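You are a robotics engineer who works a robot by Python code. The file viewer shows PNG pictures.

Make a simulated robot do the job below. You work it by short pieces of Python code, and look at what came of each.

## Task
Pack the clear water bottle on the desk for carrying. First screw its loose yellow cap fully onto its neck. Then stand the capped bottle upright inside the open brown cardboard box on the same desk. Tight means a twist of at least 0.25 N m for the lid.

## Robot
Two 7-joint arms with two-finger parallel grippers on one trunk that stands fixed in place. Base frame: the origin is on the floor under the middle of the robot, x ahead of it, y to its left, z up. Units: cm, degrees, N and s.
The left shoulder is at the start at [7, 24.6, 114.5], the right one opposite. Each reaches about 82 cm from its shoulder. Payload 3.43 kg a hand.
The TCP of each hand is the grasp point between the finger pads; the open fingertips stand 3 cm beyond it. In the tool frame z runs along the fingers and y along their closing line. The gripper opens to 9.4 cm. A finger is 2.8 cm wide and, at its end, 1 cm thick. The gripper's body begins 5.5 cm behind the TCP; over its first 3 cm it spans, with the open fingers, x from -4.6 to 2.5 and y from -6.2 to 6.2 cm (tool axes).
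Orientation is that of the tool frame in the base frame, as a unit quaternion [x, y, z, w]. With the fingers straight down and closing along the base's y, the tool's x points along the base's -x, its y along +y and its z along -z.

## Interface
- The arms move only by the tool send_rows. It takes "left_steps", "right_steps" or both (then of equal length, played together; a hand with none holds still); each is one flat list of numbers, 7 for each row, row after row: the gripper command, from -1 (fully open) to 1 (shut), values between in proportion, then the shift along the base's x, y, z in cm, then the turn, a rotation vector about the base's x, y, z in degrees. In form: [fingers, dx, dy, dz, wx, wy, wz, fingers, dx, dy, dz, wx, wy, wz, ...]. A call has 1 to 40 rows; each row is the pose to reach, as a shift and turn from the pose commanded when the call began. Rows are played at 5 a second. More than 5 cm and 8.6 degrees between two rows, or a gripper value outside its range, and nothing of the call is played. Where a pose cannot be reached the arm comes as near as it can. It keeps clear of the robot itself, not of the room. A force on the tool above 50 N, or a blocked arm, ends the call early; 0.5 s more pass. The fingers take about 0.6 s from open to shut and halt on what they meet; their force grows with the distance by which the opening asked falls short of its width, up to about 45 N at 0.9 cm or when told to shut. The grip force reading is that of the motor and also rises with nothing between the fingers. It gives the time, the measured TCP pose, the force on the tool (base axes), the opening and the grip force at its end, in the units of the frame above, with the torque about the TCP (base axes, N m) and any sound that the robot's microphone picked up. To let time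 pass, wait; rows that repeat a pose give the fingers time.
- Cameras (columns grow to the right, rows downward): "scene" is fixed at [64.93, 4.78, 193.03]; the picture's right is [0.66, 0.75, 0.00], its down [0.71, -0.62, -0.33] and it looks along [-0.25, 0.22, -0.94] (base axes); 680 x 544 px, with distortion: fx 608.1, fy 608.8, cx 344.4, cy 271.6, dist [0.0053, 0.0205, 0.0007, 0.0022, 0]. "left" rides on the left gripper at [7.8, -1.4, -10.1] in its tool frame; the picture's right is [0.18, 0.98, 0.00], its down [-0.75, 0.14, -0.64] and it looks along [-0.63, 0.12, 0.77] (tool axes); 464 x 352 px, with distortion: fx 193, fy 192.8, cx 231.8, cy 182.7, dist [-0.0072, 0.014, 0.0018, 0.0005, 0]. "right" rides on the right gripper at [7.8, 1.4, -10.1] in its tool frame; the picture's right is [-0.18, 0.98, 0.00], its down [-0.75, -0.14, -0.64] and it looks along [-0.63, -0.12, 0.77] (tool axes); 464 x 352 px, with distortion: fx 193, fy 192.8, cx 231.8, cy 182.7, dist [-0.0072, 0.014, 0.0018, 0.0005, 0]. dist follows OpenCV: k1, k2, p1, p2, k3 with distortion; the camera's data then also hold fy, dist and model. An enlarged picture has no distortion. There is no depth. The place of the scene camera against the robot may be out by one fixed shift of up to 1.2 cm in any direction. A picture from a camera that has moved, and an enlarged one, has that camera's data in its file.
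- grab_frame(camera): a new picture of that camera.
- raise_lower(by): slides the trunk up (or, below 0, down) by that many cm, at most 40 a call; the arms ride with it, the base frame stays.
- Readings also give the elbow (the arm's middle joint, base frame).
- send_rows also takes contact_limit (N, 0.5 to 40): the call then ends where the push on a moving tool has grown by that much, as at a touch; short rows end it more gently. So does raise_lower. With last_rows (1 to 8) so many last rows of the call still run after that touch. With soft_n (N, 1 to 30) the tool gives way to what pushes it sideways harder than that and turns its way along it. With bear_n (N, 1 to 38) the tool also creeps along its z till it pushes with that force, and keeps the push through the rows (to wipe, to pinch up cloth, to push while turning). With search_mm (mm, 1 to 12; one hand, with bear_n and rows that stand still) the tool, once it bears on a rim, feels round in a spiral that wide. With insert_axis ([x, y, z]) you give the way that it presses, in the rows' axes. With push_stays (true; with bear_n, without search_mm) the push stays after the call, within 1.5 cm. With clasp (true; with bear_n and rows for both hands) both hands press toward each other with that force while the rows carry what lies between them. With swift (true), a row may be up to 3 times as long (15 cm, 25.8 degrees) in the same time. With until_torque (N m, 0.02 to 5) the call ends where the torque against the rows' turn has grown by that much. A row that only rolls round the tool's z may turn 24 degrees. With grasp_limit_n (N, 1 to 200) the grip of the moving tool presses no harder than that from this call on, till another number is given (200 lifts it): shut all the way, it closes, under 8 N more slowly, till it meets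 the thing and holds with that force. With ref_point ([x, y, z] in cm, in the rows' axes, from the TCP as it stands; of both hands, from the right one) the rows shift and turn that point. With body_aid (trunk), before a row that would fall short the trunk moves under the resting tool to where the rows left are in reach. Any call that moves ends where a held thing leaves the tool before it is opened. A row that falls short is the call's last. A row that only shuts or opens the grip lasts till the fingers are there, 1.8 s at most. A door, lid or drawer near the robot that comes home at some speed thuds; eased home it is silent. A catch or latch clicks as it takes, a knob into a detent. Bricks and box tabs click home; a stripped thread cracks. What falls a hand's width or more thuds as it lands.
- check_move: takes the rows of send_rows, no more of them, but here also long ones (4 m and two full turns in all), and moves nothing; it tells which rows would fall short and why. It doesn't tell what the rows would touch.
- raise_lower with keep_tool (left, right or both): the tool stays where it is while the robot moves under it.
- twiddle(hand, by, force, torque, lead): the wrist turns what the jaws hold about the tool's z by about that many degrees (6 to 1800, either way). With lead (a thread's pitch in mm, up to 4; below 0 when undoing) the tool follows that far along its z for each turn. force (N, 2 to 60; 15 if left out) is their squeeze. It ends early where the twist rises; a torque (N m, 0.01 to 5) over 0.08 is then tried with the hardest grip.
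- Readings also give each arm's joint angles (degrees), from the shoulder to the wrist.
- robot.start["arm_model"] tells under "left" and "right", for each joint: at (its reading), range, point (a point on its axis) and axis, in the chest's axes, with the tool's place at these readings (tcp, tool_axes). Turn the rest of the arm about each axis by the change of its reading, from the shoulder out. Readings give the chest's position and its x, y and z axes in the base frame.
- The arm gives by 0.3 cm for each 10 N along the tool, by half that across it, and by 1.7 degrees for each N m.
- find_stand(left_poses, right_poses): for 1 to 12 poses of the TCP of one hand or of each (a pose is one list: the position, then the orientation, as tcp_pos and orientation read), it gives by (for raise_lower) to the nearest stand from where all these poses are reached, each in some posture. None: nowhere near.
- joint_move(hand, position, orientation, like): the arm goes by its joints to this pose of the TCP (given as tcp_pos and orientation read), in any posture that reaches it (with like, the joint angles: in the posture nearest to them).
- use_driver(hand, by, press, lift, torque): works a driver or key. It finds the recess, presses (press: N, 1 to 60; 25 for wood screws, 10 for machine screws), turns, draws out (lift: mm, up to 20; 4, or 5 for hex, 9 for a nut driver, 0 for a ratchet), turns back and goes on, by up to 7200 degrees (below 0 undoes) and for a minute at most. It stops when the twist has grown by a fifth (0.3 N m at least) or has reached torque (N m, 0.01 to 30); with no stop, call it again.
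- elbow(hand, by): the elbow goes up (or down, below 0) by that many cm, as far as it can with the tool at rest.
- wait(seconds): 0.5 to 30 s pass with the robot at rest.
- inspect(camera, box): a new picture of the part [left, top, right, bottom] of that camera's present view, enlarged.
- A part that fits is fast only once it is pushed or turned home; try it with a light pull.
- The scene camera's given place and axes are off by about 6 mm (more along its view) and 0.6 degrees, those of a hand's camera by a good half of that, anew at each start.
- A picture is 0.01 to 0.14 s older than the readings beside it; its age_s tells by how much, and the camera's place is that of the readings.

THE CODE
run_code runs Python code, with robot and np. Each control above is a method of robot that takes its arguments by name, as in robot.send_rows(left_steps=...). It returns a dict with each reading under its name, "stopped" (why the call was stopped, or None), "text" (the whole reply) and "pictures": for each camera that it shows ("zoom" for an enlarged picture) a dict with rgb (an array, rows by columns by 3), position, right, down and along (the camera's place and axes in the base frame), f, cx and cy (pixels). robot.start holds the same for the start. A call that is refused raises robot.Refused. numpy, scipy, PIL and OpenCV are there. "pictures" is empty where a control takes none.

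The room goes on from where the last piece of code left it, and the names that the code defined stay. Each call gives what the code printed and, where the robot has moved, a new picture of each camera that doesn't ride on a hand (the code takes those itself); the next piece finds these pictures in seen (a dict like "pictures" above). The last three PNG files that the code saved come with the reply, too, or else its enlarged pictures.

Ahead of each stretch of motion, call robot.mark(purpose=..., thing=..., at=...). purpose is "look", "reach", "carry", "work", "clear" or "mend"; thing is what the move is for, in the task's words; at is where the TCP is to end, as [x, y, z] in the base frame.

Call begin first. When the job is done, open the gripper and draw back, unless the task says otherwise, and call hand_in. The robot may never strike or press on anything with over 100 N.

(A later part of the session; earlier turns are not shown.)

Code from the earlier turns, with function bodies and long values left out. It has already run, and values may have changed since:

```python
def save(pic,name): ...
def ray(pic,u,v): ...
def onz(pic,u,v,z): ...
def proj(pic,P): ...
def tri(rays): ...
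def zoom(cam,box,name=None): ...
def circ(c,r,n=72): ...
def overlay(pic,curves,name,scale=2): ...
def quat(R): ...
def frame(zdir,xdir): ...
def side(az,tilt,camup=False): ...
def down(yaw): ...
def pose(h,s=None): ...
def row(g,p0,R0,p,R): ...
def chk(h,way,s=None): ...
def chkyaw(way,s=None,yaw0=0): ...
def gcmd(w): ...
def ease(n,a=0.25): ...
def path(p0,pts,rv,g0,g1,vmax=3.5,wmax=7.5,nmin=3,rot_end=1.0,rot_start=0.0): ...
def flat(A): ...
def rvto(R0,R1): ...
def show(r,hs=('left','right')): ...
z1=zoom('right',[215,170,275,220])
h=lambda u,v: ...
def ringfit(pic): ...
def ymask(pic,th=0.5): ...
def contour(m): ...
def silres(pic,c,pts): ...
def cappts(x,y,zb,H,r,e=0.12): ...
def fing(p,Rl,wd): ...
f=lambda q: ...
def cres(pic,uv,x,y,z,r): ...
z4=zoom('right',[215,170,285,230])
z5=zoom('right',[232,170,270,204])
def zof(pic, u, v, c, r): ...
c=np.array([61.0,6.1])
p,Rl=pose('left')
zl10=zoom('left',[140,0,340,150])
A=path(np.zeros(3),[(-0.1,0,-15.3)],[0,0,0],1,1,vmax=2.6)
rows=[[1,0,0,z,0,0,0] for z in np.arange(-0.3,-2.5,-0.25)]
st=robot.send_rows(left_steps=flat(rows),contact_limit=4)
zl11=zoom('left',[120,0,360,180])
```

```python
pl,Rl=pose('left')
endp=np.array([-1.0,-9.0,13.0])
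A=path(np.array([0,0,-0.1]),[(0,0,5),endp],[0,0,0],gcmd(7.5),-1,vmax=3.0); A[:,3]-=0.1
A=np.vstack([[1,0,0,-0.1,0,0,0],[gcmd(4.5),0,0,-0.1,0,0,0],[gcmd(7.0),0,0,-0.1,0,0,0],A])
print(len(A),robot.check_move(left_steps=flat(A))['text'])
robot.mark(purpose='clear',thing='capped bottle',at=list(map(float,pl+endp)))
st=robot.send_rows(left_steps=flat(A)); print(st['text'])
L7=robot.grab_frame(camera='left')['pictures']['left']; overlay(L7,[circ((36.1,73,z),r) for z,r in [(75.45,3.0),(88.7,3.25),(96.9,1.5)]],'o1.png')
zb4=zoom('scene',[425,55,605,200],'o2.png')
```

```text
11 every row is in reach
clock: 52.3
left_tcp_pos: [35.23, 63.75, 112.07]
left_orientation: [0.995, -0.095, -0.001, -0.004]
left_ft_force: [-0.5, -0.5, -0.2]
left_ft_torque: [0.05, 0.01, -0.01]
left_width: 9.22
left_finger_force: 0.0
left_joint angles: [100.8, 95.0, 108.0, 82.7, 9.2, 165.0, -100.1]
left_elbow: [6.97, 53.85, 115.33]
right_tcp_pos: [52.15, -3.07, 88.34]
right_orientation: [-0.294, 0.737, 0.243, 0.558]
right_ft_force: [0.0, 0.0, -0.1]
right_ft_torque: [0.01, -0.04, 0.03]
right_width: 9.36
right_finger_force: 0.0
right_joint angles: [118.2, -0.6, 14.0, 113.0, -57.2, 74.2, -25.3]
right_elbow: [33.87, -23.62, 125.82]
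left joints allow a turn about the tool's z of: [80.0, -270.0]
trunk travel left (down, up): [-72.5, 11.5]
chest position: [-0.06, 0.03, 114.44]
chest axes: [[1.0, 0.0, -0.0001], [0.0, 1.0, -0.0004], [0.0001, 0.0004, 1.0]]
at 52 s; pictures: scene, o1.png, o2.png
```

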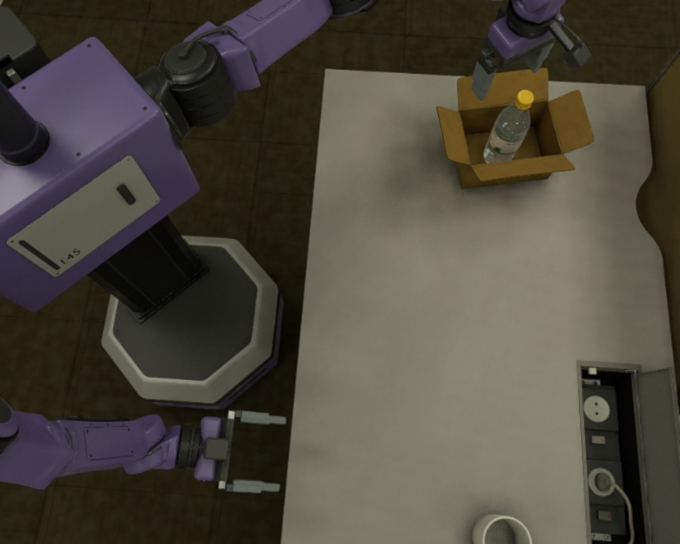

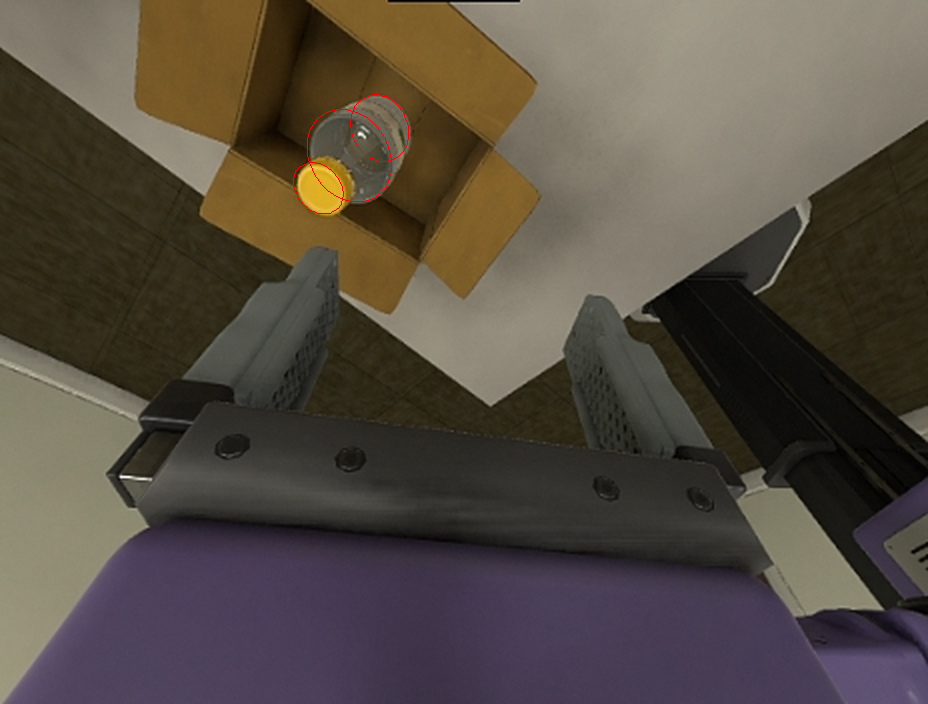

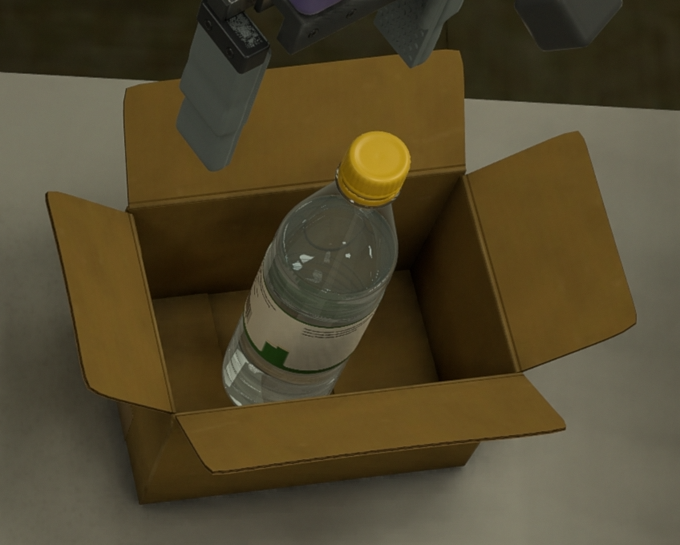

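Request:
hand_in()

```text
Handed in.
```

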